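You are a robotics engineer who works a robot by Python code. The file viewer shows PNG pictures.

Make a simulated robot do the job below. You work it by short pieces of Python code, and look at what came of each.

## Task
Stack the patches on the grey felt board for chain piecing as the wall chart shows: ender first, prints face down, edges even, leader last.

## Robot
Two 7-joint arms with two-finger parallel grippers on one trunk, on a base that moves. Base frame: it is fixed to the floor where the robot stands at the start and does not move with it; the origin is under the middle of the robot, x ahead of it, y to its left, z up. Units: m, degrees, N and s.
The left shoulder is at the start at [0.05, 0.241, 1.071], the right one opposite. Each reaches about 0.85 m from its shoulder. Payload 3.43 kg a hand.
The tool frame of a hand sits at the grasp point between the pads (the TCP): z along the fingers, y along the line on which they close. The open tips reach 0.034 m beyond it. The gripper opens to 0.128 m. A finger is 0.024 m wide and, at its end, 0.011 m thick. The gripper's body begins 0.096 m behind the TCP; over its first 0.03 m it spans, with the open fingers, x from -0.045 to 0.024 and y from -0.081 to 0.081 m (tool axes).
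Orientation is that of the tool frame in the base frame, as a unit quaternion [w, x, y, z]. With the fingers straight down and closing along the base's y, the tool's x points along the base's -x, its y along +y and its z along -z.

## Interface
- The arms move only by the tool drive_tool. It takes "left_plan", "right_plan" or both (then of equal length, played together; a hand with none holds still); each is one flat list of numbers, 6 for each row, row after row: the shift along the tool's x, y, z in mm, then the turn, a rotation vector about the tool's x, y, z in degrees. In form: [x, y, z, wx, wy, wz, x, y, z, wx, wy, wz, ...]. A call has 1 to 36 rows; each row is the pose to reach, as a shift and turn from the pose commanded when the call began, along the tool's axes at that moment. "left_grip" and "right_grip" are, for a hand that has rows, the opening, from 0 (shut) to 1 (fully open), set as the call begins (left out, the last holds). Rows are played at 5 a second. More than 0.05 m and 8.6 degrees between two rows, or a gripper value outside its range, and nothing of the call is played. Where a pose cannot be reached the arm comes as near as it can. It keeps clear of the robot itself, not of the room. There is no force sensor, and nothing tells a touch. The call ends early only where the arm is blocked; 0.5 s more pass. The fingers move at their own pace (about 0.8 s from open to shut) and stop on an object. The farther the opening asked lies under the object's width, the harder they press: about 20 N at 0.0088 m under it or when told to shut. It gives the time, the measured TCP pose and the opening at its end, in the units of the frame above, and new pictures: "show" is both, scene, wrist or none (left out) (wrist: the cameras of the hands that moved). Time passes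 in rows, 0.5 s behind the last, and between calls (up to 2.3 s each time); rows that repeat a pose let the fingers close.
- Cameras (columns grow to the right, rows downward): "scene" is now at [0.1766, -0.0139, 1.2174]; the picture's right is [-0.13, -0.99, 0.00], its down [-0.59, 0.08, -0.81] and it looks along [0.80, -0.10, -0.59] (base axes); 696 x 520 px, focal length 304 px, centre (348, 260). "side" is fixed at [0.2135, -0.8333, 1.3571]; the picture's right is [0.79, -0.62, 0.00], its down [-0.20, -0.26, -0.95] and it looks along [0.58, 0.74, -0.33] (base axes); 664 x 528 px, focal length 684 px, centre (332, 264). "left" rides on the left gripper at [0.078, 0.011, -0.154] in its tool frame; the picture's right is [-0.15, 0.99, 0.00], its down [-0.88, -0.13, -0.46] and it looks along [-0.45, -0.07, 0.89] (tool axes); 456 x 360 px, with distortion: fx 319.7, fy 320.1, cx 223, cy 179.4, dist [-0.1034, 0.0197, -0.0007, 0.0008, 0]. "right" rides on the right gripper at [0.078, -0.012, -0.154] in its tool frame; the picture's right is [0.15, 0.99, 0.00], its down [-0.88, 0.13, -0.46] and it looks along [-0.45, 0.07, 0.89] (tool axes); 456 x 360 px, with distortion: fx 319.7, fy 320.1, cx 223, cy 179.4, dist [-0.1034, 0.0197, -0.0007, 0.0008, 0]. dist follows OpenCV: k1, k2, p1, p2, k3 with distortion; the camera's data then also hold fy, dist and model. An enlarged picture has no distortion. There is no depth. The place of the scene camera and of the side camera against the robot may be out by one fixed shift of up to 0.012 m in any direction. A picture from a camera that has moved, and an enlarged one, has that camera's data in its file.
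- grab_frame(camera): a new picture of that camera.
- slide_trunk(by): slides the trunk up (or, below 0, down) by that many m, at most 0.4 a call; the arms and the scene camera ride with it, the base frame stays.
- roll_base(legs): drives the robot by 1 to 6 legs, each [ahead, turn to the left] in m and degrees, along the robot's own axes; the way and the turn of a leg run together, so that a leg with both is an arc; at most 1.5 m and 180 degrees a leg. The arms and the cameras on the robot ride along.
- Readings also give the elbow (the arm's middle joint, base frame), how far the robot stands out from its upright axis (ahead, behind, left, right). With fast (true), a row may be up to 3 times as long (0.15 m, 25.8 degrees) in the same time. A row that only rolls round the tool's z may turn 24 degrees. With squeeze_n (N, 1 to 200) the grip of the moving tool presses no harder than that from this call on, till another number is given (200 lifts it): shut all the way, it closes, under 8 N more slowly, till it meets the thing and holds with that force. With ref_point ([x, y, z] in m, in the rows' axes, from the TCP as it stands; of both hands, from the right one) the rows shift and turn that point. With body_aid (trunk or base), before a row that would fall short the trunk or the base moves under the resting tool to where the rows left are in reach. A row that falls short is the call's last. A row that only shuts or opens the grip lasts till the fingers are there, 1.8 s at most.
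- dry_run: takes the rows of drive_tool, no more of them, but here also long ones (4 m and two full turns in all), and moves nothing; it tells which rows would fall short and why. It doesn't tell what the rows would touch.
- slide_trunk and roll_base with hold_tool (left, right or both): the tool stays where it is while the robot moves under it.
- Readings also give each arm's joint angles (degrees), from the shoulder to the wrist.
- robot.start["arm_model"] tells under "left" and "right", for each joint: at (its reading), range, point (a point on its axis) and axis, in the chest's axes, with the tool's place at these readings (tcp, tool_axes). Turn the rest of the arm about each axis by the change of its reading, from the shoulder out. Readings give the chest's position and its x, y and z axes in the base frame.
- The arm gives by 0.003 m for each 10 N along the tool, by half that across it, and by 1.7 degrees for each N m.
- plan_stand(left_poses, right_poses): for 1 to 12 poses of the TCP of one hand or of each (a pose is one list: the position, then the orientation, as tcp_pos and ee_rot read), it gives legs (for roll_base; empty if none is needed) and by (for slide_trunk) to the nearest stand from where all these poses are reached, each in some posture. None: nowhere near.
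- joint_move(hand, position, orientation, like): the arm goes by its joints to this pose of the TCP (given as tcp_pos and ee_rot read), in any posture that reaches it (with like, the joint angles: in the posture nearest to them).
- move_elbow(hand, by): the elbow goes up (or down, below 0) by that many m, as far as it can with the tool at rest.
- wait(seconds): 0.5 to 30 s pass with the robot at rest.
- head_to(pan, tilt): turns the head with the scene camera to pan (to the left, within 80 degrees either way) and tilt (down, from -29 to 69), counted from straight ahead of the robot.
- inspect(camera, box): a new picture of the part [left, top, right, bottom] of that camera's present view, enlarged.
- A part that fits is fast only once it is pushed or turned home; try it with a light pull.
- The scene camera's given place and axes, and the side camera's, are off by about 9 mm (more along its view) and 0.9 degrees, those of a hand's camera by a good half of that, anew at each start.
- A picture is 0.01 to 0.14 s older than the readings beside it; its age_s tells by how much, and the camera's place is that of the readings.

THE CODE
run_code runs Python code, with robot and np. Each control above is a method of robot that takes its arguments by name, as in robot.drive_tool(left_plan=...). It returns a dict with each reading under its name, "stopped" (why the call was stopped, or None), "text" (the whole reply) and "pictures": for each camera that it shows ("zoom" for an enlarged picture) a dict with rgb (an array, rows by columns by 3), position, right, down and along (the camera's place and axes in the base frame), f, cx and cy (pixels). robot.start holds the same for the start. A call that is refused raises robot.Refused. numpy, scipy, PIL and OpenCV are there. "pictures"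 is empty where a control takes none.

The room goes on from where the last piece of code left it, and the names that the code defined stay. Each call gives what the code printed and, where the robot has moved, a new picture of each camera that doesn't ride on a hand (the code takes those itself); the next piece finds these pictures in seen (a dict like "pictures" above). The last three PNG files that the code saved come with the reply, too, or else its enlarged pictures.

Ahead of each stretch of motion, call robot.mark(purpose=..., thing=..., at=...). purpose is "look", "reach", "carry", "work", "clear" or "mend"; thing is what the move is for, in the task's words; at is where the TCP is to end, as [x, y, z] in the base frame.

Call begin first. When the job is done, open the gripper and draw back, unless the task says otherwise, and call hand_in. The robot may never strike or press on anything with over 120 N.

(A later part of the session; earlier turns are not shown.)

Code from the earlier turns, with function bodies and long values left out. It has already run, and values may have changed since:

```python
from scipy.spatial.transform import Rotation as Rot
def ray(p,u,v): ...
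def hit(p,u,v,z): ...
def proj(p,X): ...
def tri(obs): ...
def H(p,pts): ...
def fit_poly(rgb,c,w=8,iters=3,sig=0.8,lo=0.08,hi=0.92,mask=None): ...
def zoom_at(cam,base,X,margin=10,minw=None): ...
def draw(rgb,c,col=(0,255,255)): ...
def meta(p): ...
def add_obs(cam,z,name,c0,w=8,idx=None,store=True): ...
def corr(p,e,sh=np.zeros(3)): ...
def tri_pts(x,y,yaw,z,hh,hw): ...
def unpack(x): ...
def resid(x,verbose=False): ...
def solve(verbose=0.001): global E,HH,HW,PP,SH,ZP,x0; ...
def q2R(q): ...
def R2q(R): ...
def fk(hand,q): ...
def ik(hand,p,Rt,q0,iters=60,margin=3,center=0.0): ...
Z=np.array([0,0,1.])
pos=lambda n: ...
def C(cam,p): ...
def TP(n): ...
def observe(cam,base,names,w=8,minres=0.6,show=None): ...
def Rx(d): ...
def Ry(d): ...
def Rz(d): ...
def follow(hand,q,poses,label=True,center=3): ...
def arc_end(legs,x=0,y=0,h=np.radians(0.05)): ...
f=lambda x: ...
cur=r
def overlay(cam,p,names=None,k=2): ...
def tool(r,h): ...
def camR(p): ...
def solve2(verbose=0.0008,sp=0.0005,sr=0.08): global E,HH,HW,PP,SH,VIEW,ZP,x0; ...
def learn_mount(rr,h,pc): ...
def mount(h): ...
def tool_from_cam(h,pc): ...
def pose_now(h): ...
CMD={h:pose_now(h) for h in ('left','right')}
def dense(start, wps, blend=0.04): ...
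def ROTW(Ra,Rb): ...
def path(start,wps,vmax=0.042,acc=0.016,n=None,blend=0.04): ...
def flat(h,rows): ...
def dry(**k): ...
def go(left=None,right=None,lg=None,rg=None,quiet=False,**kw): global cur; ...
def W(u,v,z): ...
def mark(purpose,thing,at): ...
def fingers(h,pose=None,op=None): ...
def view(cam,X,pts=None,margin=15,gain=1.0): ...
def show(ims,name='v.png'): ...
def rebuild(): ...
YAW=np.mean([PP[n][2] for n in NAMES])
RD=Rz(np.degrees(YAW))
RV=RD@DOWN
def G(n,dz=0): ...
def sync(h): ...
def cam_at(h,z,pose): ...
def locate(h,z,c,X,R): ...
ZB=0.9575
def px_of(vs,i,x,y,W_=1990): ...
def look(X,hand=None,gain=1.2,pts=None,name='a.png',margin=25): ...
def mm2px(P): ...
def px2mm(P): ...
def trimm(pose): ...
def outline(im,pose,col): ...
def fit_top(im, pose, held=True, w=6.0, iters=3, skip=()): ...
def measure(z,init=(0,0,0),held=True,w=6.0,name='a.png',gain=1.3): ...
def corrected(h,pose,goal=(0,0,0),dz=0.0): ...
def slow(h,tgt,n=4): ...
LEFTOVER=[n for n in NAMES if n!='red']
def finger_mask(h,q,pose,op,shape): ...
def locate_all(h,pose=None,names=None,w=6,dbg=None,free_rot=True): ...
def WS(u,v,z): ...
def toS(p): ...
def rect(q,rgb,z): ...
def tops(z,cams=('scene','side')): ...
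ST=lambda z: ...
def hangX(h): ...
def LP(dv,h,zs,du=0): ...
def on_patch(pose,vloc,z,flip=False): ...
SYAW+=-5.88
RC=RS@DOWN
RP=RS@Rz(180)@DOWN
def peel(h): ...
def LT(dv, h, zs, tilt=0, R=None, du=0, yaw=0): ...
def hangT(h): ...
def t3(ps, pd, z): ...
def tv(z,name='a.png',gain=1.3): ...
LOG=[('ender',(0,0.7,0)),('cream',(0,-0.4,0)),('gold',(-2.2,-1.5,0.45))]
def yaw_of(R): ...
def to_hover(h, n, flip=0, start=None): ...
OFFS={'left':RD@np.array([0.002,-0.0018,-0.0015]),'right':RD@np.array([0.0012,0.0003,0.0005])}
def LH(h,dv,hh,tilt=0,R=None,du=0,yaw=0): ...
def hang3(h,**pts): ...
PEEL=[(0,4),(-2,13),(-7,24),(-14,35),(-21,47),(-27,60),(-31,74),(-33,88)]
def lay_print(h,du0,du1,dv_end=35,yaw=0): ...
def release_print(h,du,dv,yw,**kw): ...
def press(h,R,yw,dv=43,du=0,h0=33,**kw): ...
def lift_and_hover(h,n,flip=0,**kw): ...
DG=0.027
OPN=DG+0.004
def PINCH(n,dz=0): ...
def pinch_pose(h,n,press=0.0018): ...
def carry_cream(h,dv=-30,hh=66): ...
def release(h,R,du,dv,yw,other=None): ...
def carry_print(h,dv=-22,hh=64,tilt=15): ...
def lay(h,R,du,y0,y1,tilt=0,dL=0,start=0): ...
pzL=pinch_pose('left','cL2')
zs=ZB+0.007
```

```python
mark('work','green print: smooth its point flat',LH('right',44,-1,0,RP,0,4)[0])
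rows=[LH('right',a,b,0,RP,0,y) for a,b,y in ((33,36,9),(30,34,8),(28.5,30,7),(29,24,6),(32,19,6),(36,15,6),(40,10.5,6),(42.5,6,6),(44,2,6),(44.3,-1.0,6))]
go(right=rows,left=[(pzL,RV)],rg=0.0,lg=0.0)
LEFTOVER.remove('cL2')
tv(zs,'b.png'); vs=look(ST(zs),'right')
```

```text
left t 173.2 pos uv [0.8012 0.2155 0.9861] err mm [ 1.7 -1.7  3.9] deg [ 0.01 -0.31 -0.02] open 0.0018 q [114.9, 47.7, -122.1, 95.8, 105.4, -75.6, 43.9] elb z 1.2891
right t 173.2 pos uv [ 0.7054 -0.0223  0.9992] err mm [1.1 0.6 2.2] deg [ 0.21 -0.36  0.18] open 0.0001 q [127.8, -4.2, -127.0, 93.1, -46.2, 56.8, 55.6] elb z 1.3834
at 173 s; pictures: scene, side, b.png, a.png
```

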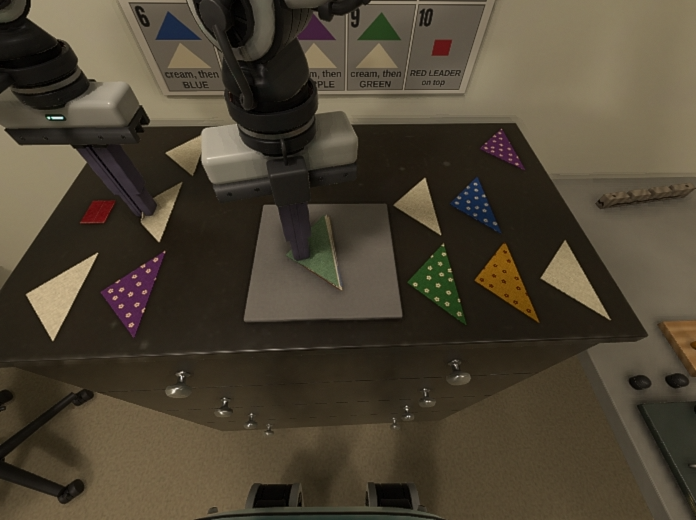

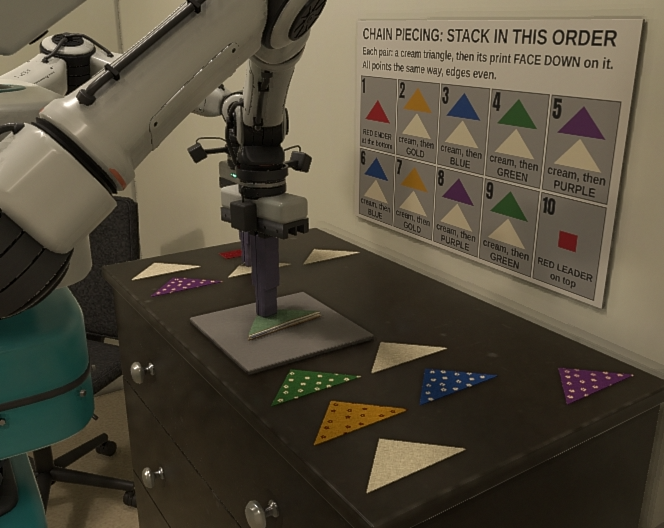

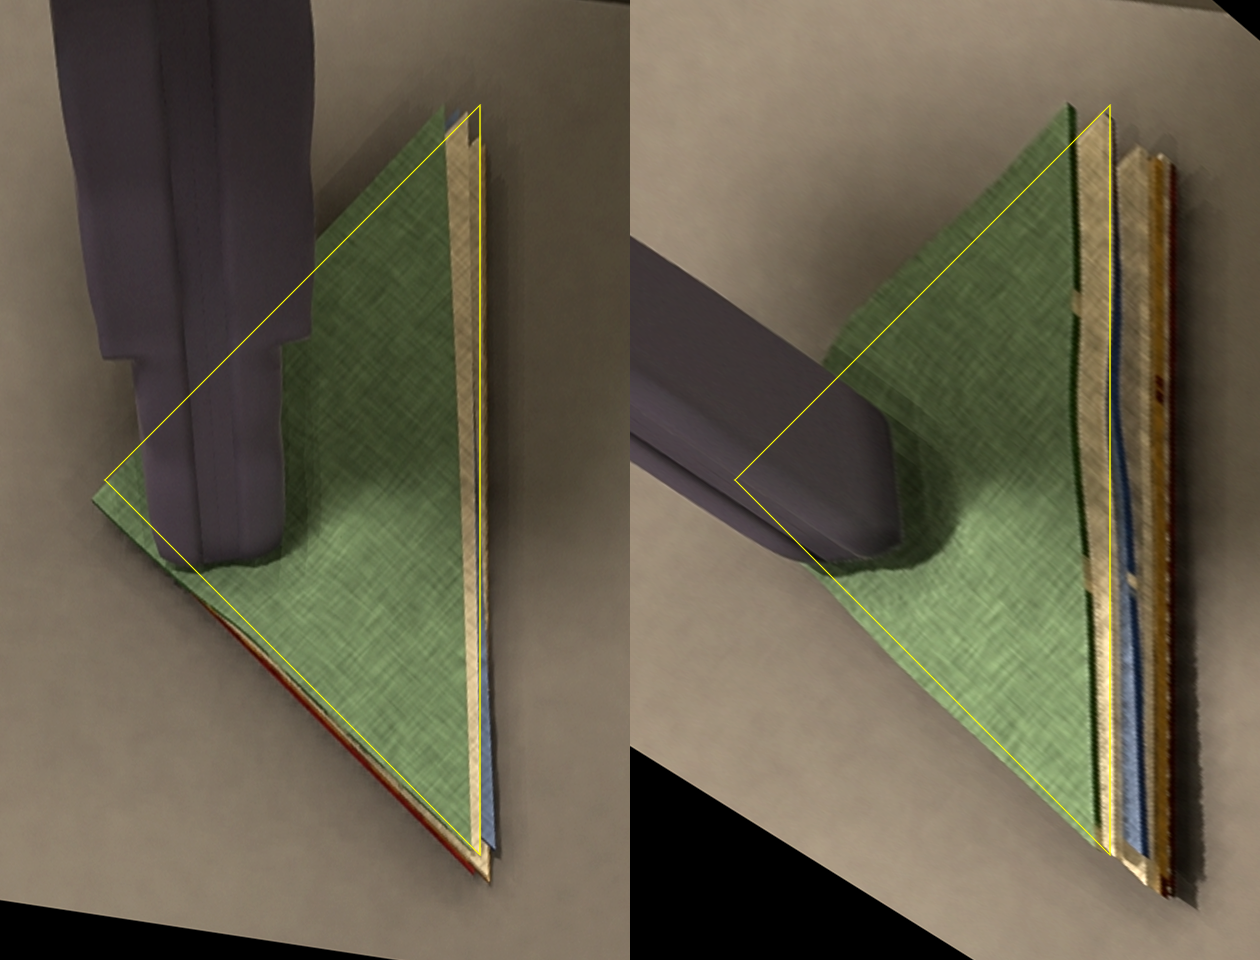

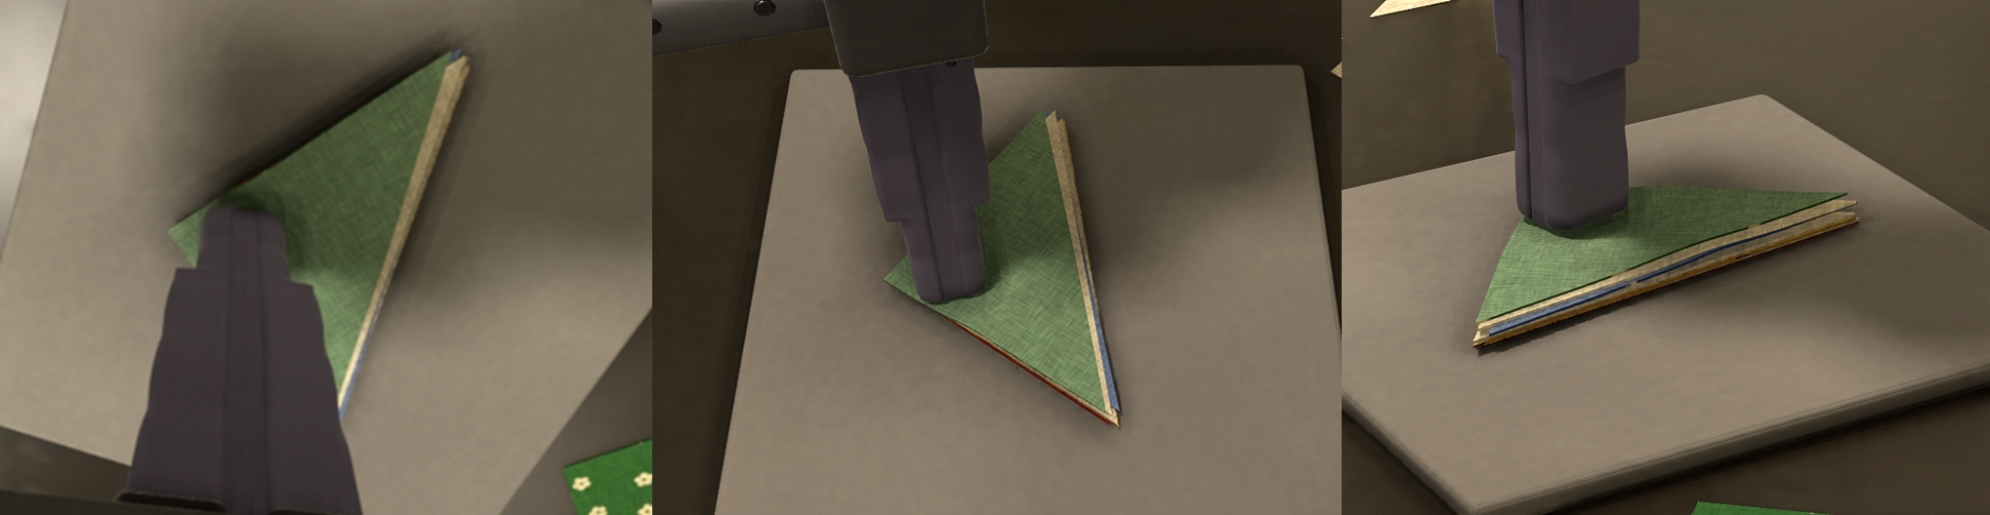

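```python
m=measure(zs+0.001,(0,3.5,2),w=4)
mark('work','green print: even its edges',LH('right',41.5,2.5,0,RP,0,3)[0])
rows=[LH('right',a,b,0,RP,c,y) for a,b,c,y in ((44.0,1.2,0,5.7),(43,2.3,0.3,4.7),(41.8,2.6,0.6,3.5))]
go(right=rows)
m=measure(zs+0.001,(0,2,1.3),w=4,name='b.png')
```

```text
scene u,v,yaw [-0.25  3.46  2.11] inliers [1.0, 0.43, 0.96]
side u,v,yaw [-0.07  3.    2.1 ] inliers [0.66, 1.0, 0.47]
right t 174.1 pos uv [ 0.7043 -0.0261  1.0013] err mm [-0.9 -0.8  0.7] deg [ 0.18  0.07 -0.31] open 0.0001 q [128.3, -3.8, -127.3, 93.0, -45.3, 57.1, 57.7] elb z 1.3868
scene u,v,yaw [-1.46  1.03 -0.07] inliers [1.0, 0.03, 1.0]
side u,v,yaw [-1.24  0.23 -0.09] inliers [0.93, 1.0, 0.62]
at 174 s; pictures: scene, side, a.png, b.png
```

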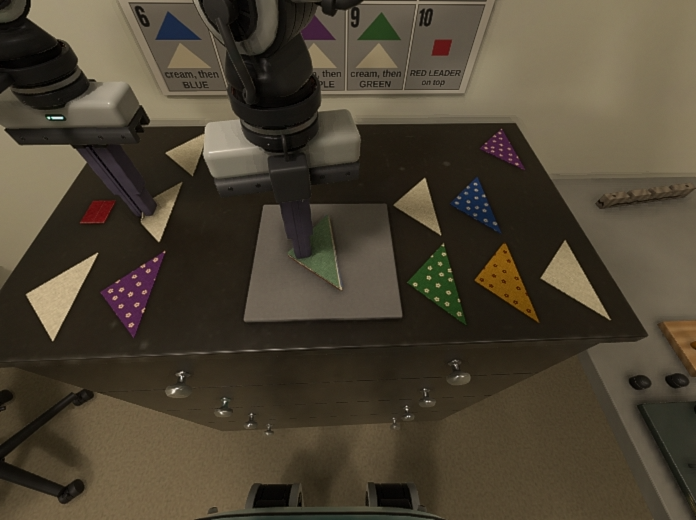

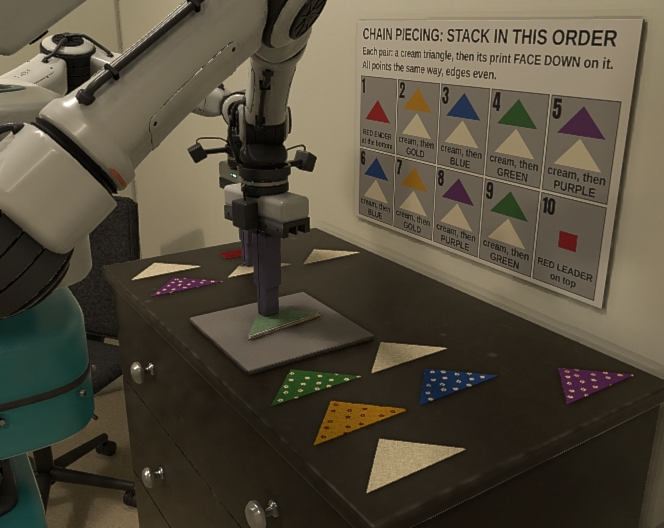

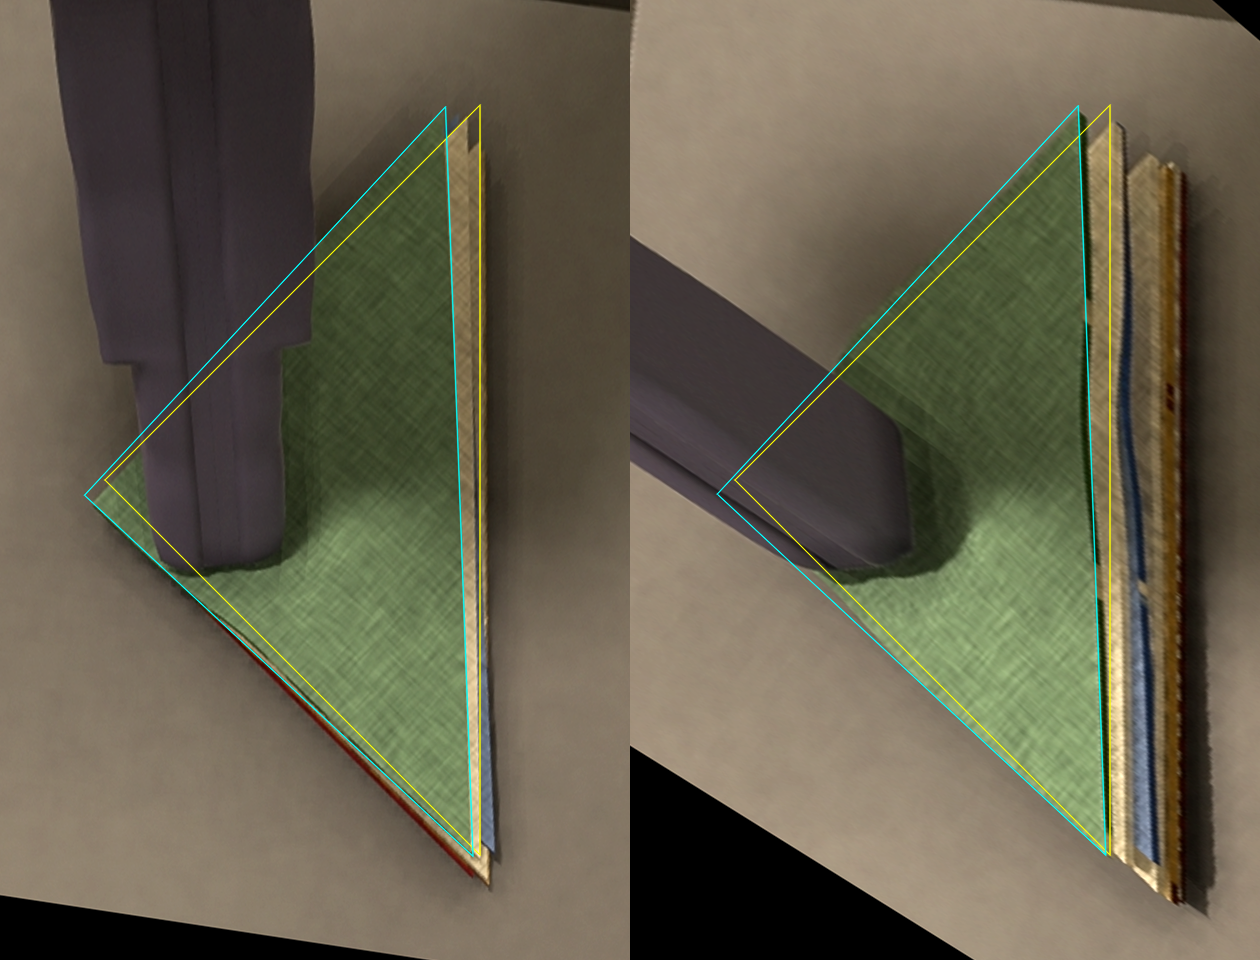

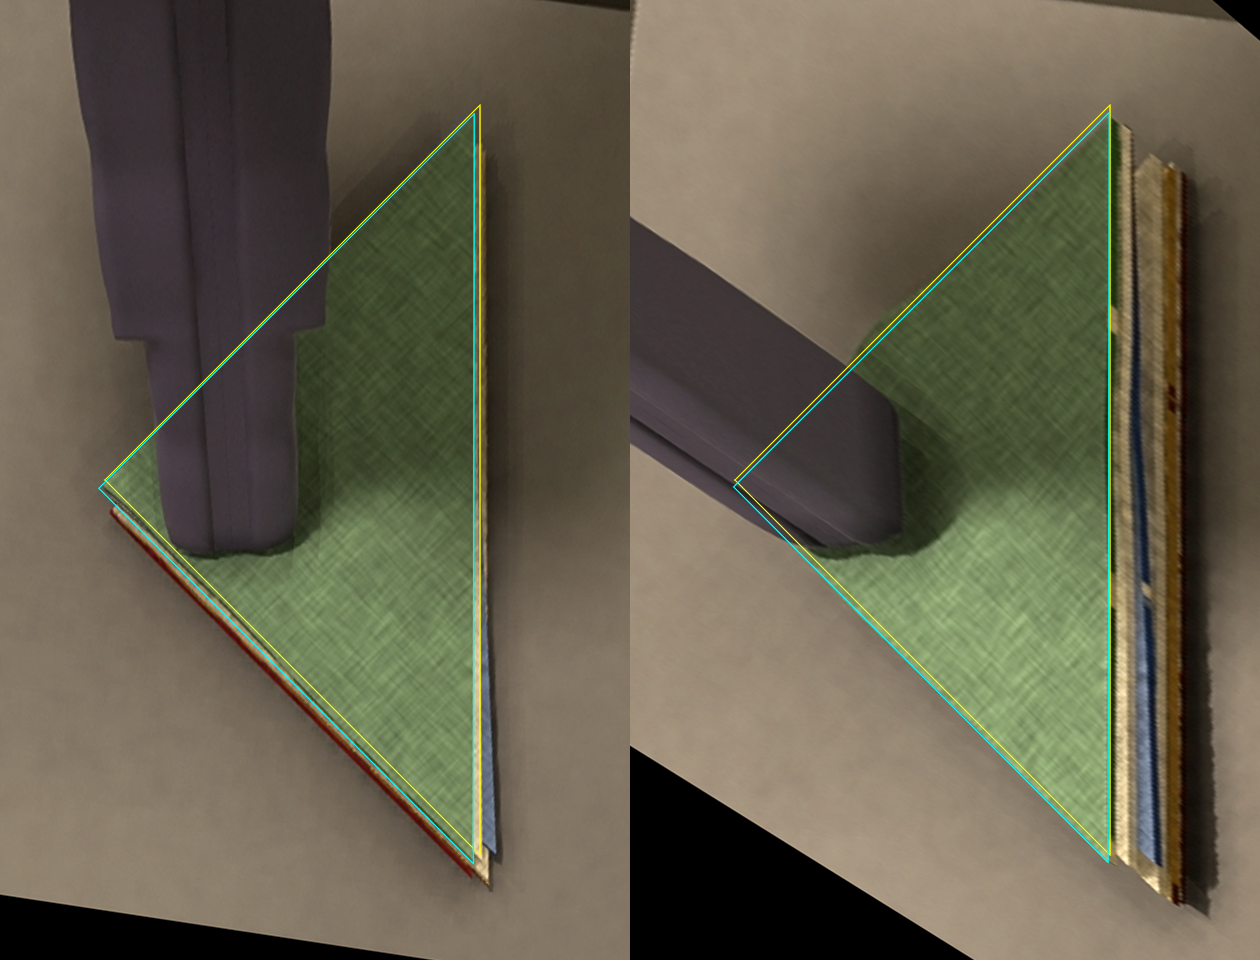

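```python
LOG[-1]=('green',(-1.4,0.7,-0.1))
print(PP['purpR'],PINCH('purpR'))
p,R=CMD['right']; first=[(p+Z*0.004,R),(p+Z*0.016,R)]
flip=np.degrees(Rot.from_matrix(RV@R.T).as_rotvec()[2]); print('flip',flip)
rows=to_hover('right','purpR',flip%360,start=first[-1])
print(len(rows))
d=dry(right=first+rows+[(PINCH('purpR',-0.002),RV)])
print(cur.keys()); print(robot.start['arm_model']['right'])
```

```text
[ 0.90602266 -0.45050805 -0.08482413] [ 0.90769683 -0.43082913  0.98354873]
flip 170.06000000000003
24
every row is in reach
dict_keys(['stopped', 'text', 't', 'left_tcp_pos', 'left_ee_rot', 'left_opening', 'left_joint angles', 'left_elbow', 'right_tcp_pos', 'right_ee_rot', 'right_opening', 'right_joint angles', 'right_elbow', "right joints allow a turn about the tool's z of", 'trunk travel left (down, up)', 'robot x, y, heading', 'stands out', 'chest position', 'chest axes', 'head pan, tilt', 'pictures'])
{'at': [161.16, 7.01, -145.01, 51.49, -17.95, 115.16, -155.66], 'range': [[-66.0, 170.0], [-23.0, 147.0], [-147.0, 147.0], [2.0, 144.0], [-164.0, 164.0], [-115.0, 115.0], [-172.0, 172.0]], 'point': [[0.05, -0.1767, 0.0], [0.05, -0.2411, 0.0], [0.0798, -0.2525, 0.0874], [0.1653, -0.2676, 0.2872], [0.2395, -0.2411, 0.3456], [0.4076, -0.1658, 0.4333], [0.4078, -0.1656, 0.3783]], 'axis': [[0.0, -1.0, 0.0], [0.9464, 0.0, -0.3229], [0.3205, -0.1221, 0.9394], [-0.5104, 0.8132, 0.2798], [0.824, 0.3694, 0.4296], [-0.4097, 0.9122, 0.0015], [0.0039, 0.0034, -1.0]], 'slides': [False, False, False, False, False, False, False], 'tcp': [0.4085, -0.165, 0.1973], 'tool_axes': [[-1.0, 0.0027, -0.0039], [0.0027, 1.0, 0.0034], [0.0039, 0.0034, -1.0]]}
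at 174 s; pictures: scene, side
```

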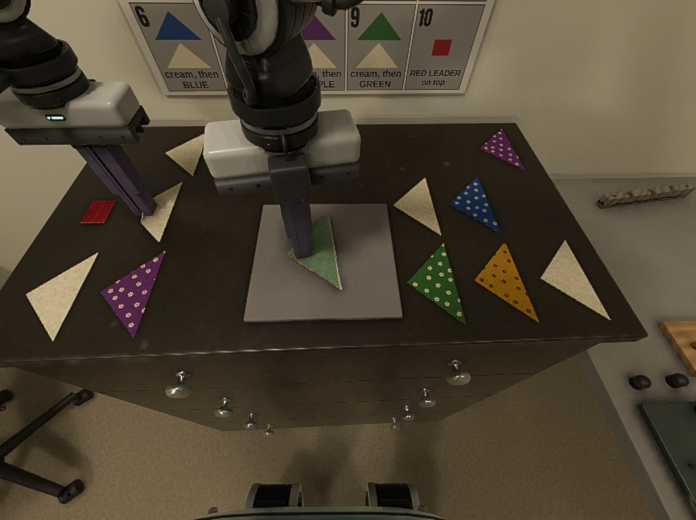

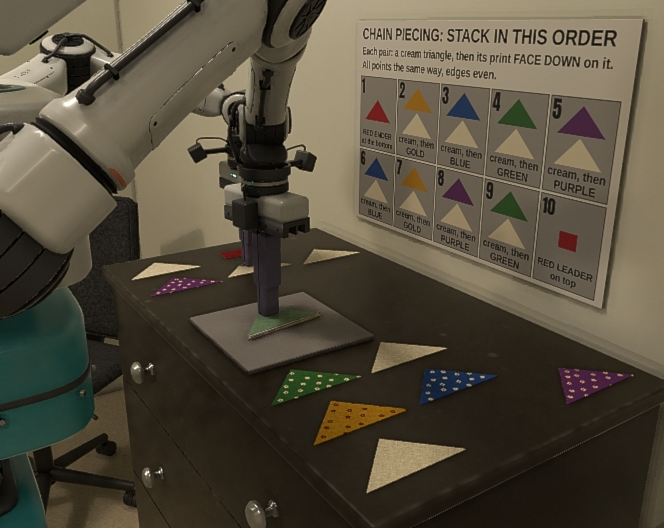

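```python
p,R=CMD['right']; first=[(p+Z*0.004,R),(p+Z*0.016,R)]
rr=to_hover('right','purpR',170.06,start=first[-1])
rl=carry_cream('left'); print(len(rr),len(rl))
# keep the left hand behind the right one
pad=max(0,len(rr)-len(rl)-4)
d=dry(right=first+rr,left=[CMD['left']]*2+rl); assert 'every row' in d['text']
for i,(a,b) in enumerate(zip(rr,rl+[rl[-1]]*20)): print(i,((b[0]-a[0])@RD*1000).round(),end='; ')
```

```text
24 19
every row is in reach
0 [ 92. 246. -32.]; 1 [ 86. 255. -32.]; 2 [ 78. 265. -35.]; 3 [ 70. 273. -32.]; 4 [ 62. 282. -21.]; 5 [ 54. 291.  -9.]; 6 [ 46. 302.   5.]; 7 [ 37. 314.  13.]; 8 [ 23. 310.  22.]; 9 [  5. 295.  28.]; 10 [-12. 280.  31.]; 11 [-30. 266.  31.]; 12 [-49. 253.  32.]; 13 [-69. 241.  32.]; 14 [-88. 229.  33.]; 15 [-107.  216.   34.]; 16 [-126.  204.   34.]; 17 [-142.  207.   23.]; 18 [-152.  225.   16.]; 19 [-162.  244.   17.]; 20 [-180.  255.   24.]; 21 [-211.  258.   42.]; 22 [-228.  258.   63.]; 23 [-229.  258.   72.];
at 174 s; pictures: scene, side
```

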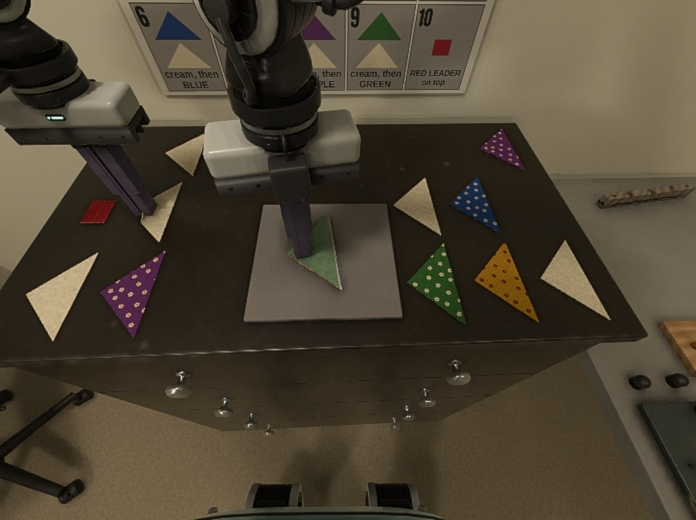

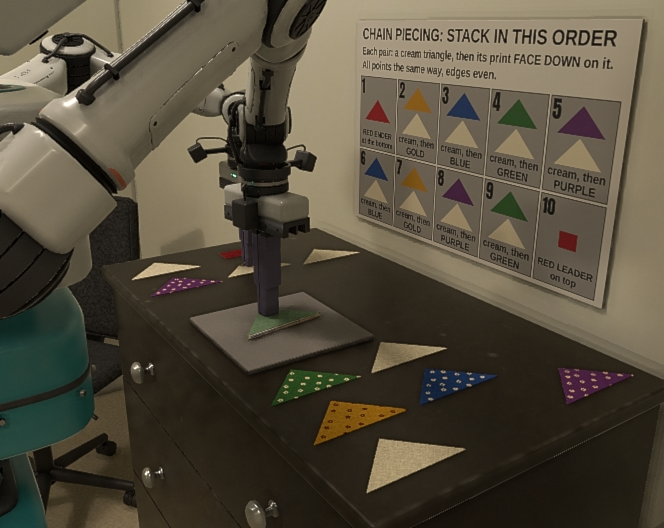

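```python
mark('carry','cream triangle of pair 5',rl[-1][0])
go(right=first,quiet=True)
go(right=rr,left=[CMD['left']]*4+rl,rg=OPN)
vs=look(hangT('left'),'left',margin=10)
tv(zs,'b.png')
```

```text
left t 181.4 pos uv [ 0.7132 -0.0954  1.0652] err mm [ 1.3 -0.7 -0.8] deg [-0.02  0.07  0.16] open 0.002 q [121.5, 4.1, -109.8, 88.3, 123.0, -76.2, 83.5] elb z 1.3637
right t 181.4 pos uv [ 0.9423 -0.3515  0.995 ] err mm [1.3 0.8 1.5] deg [-0.18 -0.24 -0.29] open 0.0311 q [92.4, 16.9, -90.6, 26.7, -89.2, 91.9, -172.2] elb z 1.2207
at 182 s; pictures: scene, side, a.png, b.png
```

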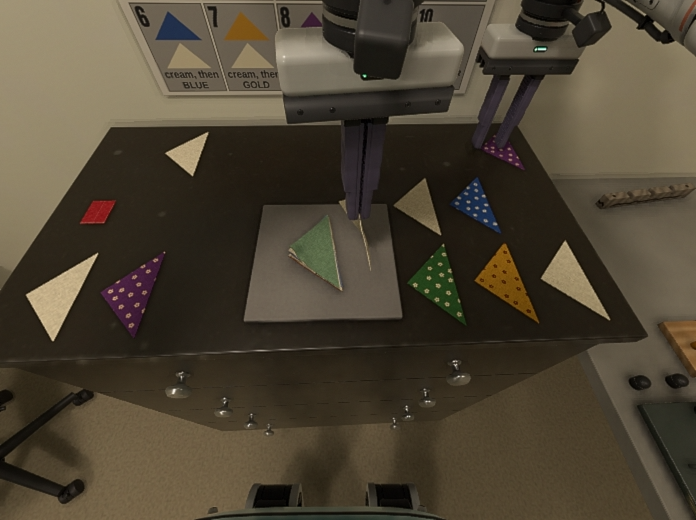

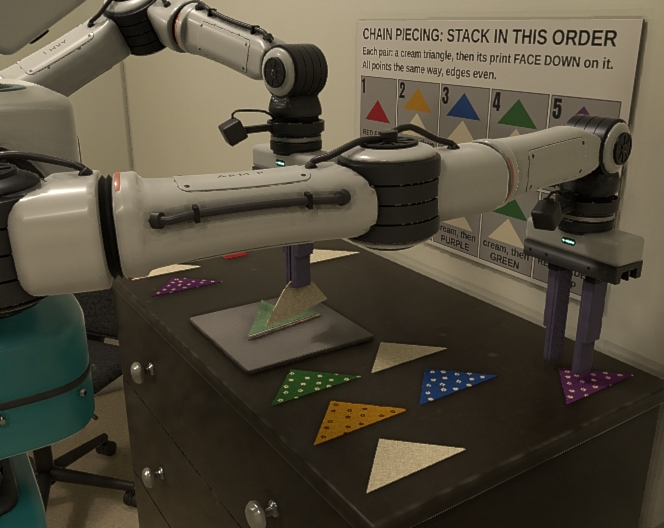

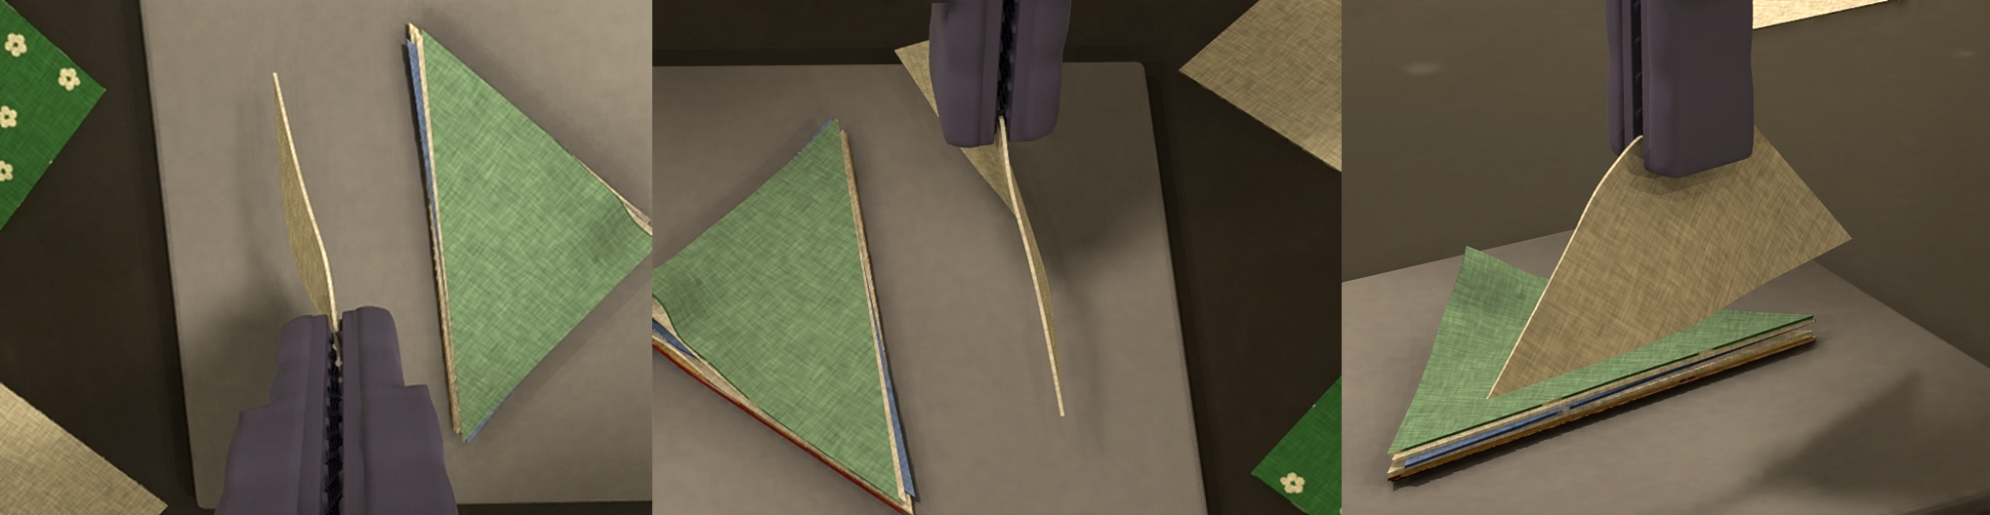

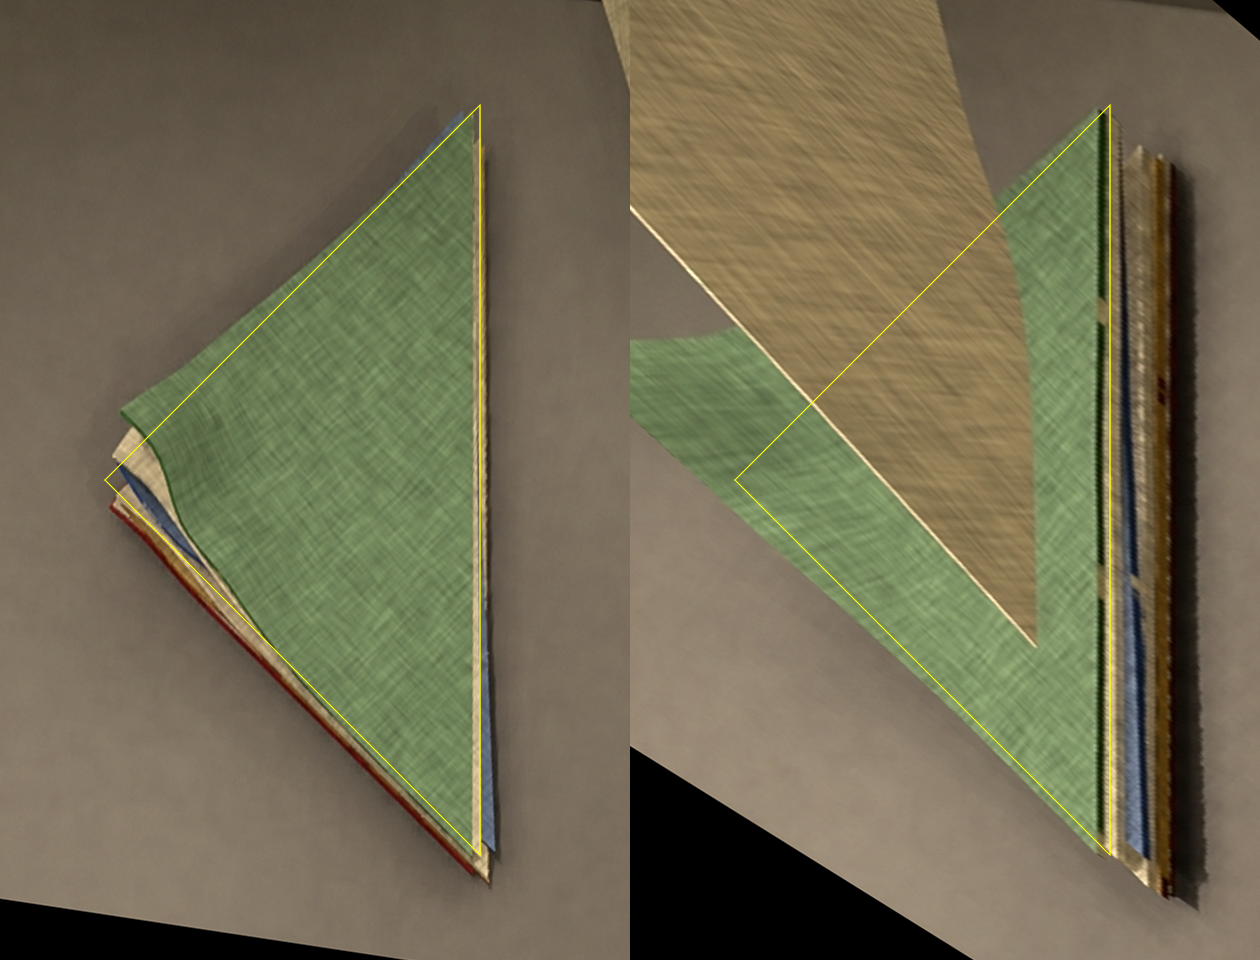

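```python
hang3('left',near={'s':(1062,415),'d':(1489,398),'h':(275,73)},far={'s':(896,50),'d':(1851,238)})
pzR=pinch_pose('right','purpR')
vs2=vs
vs=look(np.array([WS(0,0.0625,zs),WS(0,0.0625,zs+0.02),WS(-0.03,0.03,zs-0.007),WS(0.03,0.03,zs)]),'left',margin=10,name='c.png',gain=1.4)
```

```text
near [-60.4  -7.  -39.2] dist 72 res [0.7 0.2 0.7]
far [ 59.4  14.4 -39.6] dist 73 res [0.2 0.2]
right true-cmd mm [ 1.18  0.87 -0.07] deg [ 0.01 -0.   -0.27] n 55 med px 0.16
at 182 s; pictures: c.png
```

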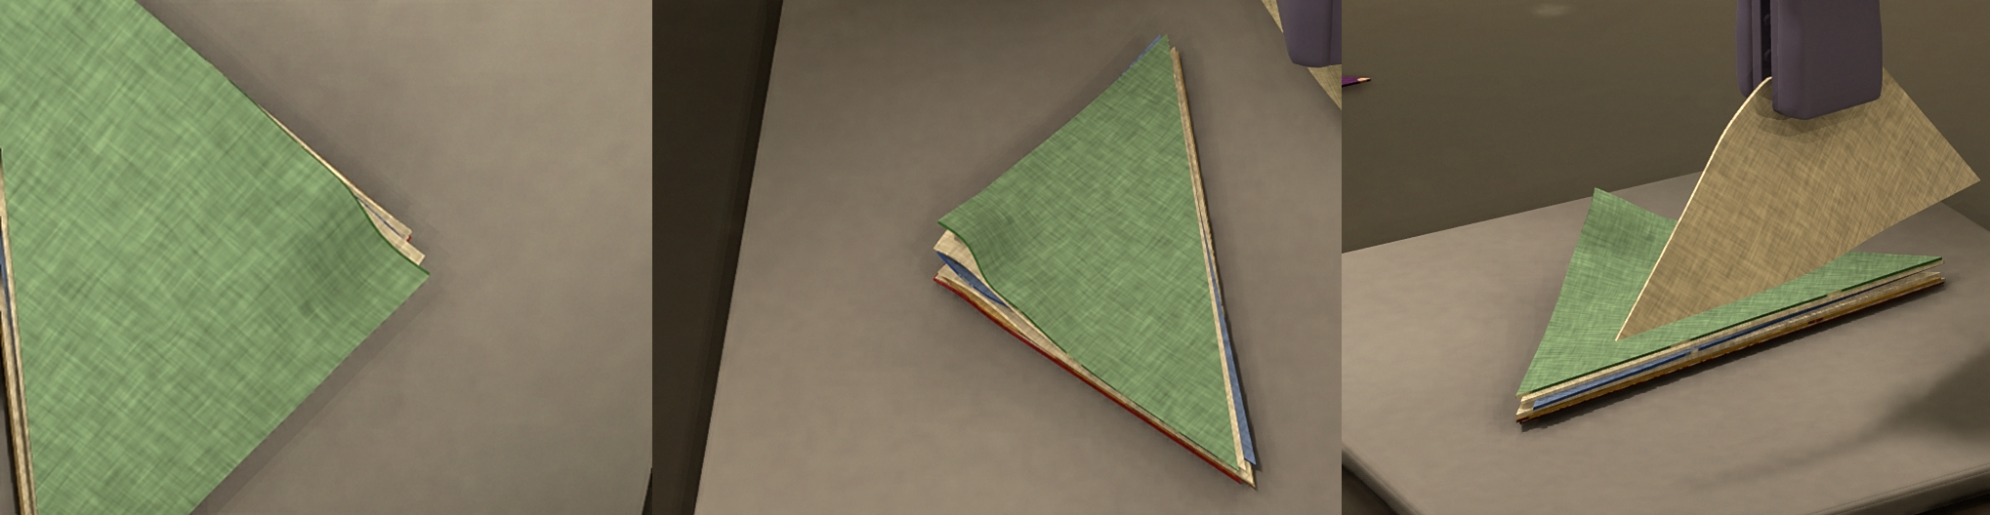

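```python
def pt3(h,**o):
    cams={'h':cam_at(h,vs[0][0],(CMD[h][0]+OFFS[h],CMD[h][1])),'s':C('scene',vs[1][0]),'d':C('side',vs[2][0])}; idx={'h':0,'s':1,'d':2}
    X,e=tri([(cams[k],px_of(vs,idx[k],*xy)) for k,xy in o.items()]); print(((toS(X)-[0,0,zs])*1000).round(1),np.round(np.array(e)*1000,1))
pt3('left',h=(429,273),s=(938,222),d=(1595,188))
pt3('left',h=(424,260),s=(934,247))
pt3('left',s=(1164,36),d=(1942,257))
pt3('left',s=(1239,470),d=(1517,393))
```

```text
Traceback (most recent call last):
  File "code104", line 4, in <module>
    pt3('left',h=(429,273),s=(938,222),d=(1595,188))
    ~~~^^^^^^^^^^^^^^^^^^^^^^^^^^^^^^^^^^^^^^^^^^^^^
TypeError: pt3() got multiple values for argument 'h'
at 182 s; pictures: none, as the robot has not moved
```

```python
def pt3(hand,**o):
    cams={'h':cam_at(hand,vs[0][0],(CMD[hand][0]+OFFS[hand],CMD[hand][1])),'s':C('scene',vs[1][0]),'d':C('side',vs[2][0])}; idx={'h':0,'s':1,'d':2}
    X,e=tri([(cams[k],px_of(vs,idx[k],*xy)) for k,xy in o.items()]); print(((toS(X)-[0,0,zs])*1000).round(1),np.round(np.array(e)*1000,1))
pt3('left',h=(429,273),s=(938,222),d=(1595,188))
pt3('left',h=(424,260),s=(934,247))
pt3('left',s=(1164,36),d=(1942,257))
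pt3('left',s=(1239,470),d=(1517,393))
```

```text
[-1.3 57.7 16.9] [0.8 0.6 0.4]
[ 1.7 60.7  3.5] [0.1 0.1]
[61.7  1.9 -0.4] [0.5 0.5]
[-62.8   1.2   1. ] [0.3 0.3]
at 182 s; pictures: none, as the robot has not moved
```

```python
print(globals().get('seq'))
import linecache
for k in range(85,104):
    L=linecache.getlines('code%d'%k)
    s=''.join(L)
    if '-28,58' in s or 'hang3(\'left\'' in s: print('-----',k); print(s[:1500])
```

```text
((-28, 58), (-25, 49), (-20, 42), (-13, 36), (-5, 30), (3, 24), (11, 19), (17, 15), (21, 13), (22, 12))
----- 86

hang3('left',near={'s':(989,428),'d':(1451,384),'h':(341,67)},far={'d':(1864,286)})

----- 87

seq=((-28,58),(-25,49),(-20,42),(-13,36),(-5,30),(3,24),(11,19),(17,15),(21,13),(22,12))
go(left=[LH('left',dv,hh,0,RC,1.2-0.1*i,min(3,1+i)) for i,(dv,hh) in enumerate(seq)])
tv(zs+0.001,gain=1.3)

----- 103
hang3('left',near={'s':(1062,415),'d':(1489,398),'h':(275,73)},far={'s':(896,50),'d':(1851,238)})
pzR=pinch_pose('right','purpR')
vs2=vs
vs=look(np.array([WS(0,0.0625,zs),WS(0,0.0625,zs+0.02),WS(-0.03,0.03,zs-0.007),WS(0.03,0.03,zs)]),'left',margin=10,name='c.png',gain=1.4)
at 182 s; pictures: none, as the robot has not moved
```

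```python
seq=((-28.5,56),(-27,46),(-24,38),(-18,34.5),(-10,32),(-2,28),(6,24),(13,20.5),(18,18),(21,17))
mark('carry','cream triangle of pair 5',LH('left',30,17,0,RC)[0])
go(left=[LH('left',dv,hh,0,RC,0.3,0) for i,(dv,hh) in enumerate(seq)])
tv(zs+0.001,gain=1.3); vs=look(ST(zs),'left',name='b.png')
```

```text
left t 183.9 pos uv [ 0.7084 -0.0439  1.0166] err mm [ 2.   0.1 -0.4] deg [-0.    0.05  0.15] open 0.002 q [119.5, 12.0, -115.1, 99.8, 117.3, -69.2, 85.1] elb z 1.35
at 184 s; pictures: scene, side, a.png, b.png
```

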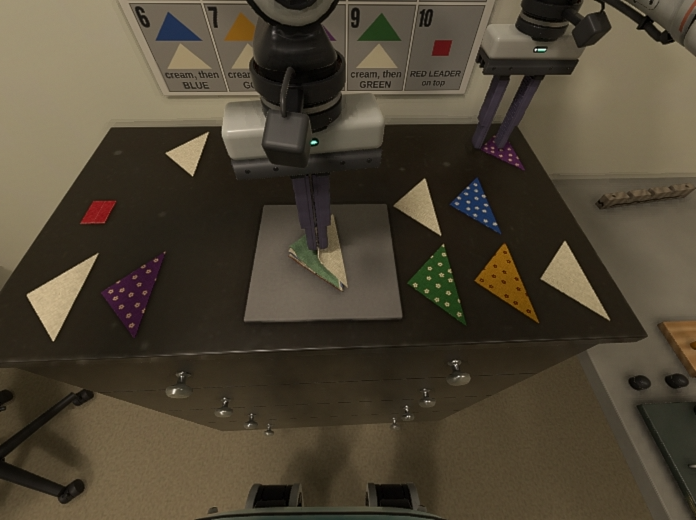

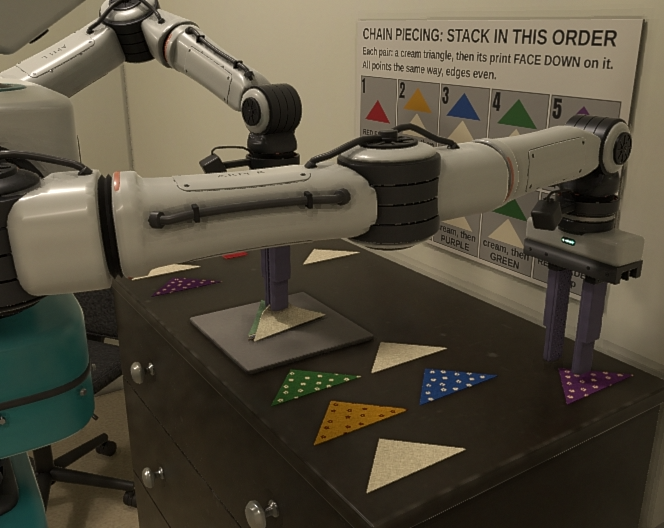

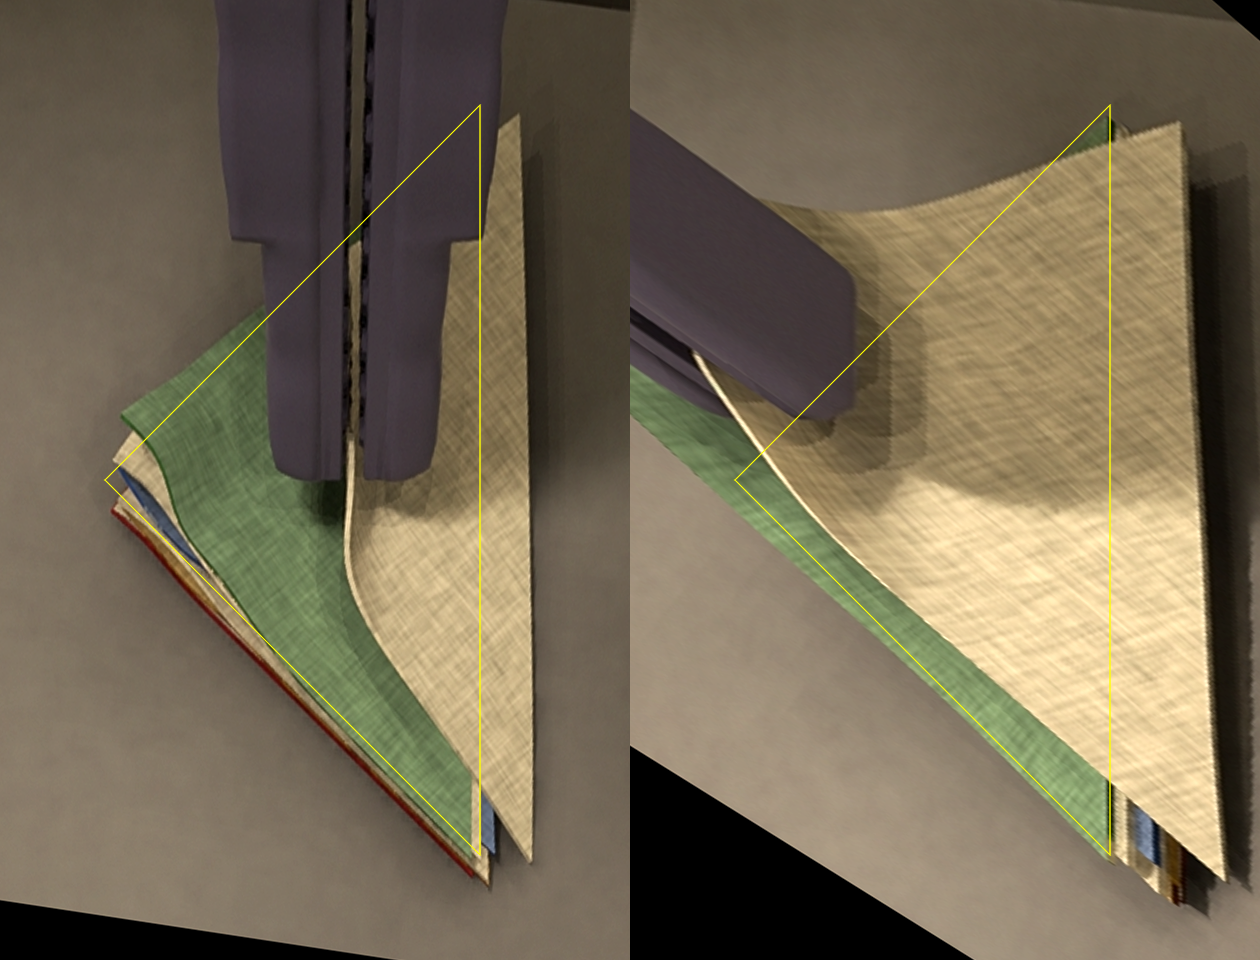

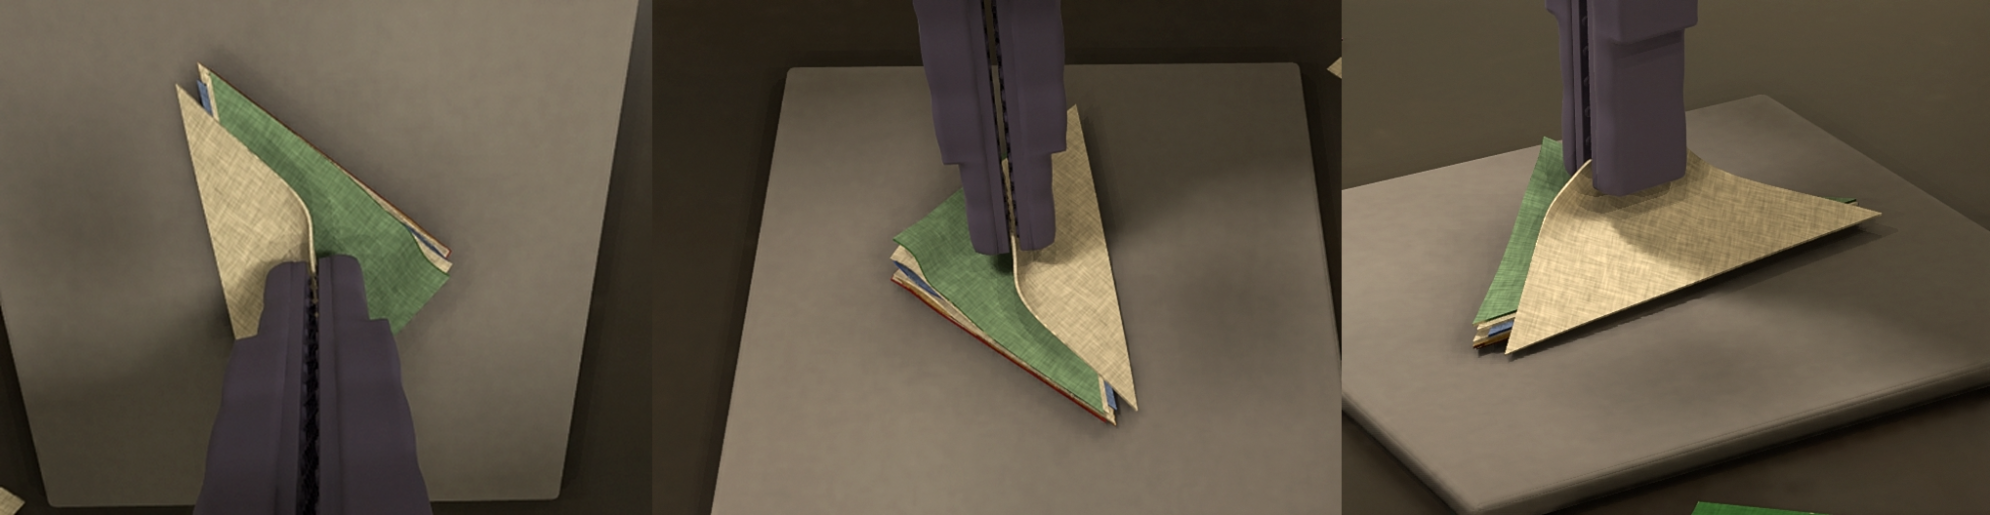

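```python
go(left=[LH('left',dv,17,0,RC,0.3,0) for dv in (24,27,28.6)])
m=measure(zs+0.001,(0,0,0.8),w=4)
```

```text
left t 184.9 pos uv [ 0.7072 -0.0377  1.0151] err mm [ 1.6 -1.3 -1.9] deg [-0.1   0.1   0.16] open 0.002 q [119.7, 13.3, -115.3, 101.0, 116.9, -69.2, 85.0] elb z 1.3522
scene u,v,yaw [-6.45 -2.24  3.57] inliers [1.0, 0.73, 1.0]
side u,v,yaw [-2.22 -1.84  5.6 ] inliers [1.0, 0.7, 0.67]
at 185 s; pictures: scene, side, a.png
```

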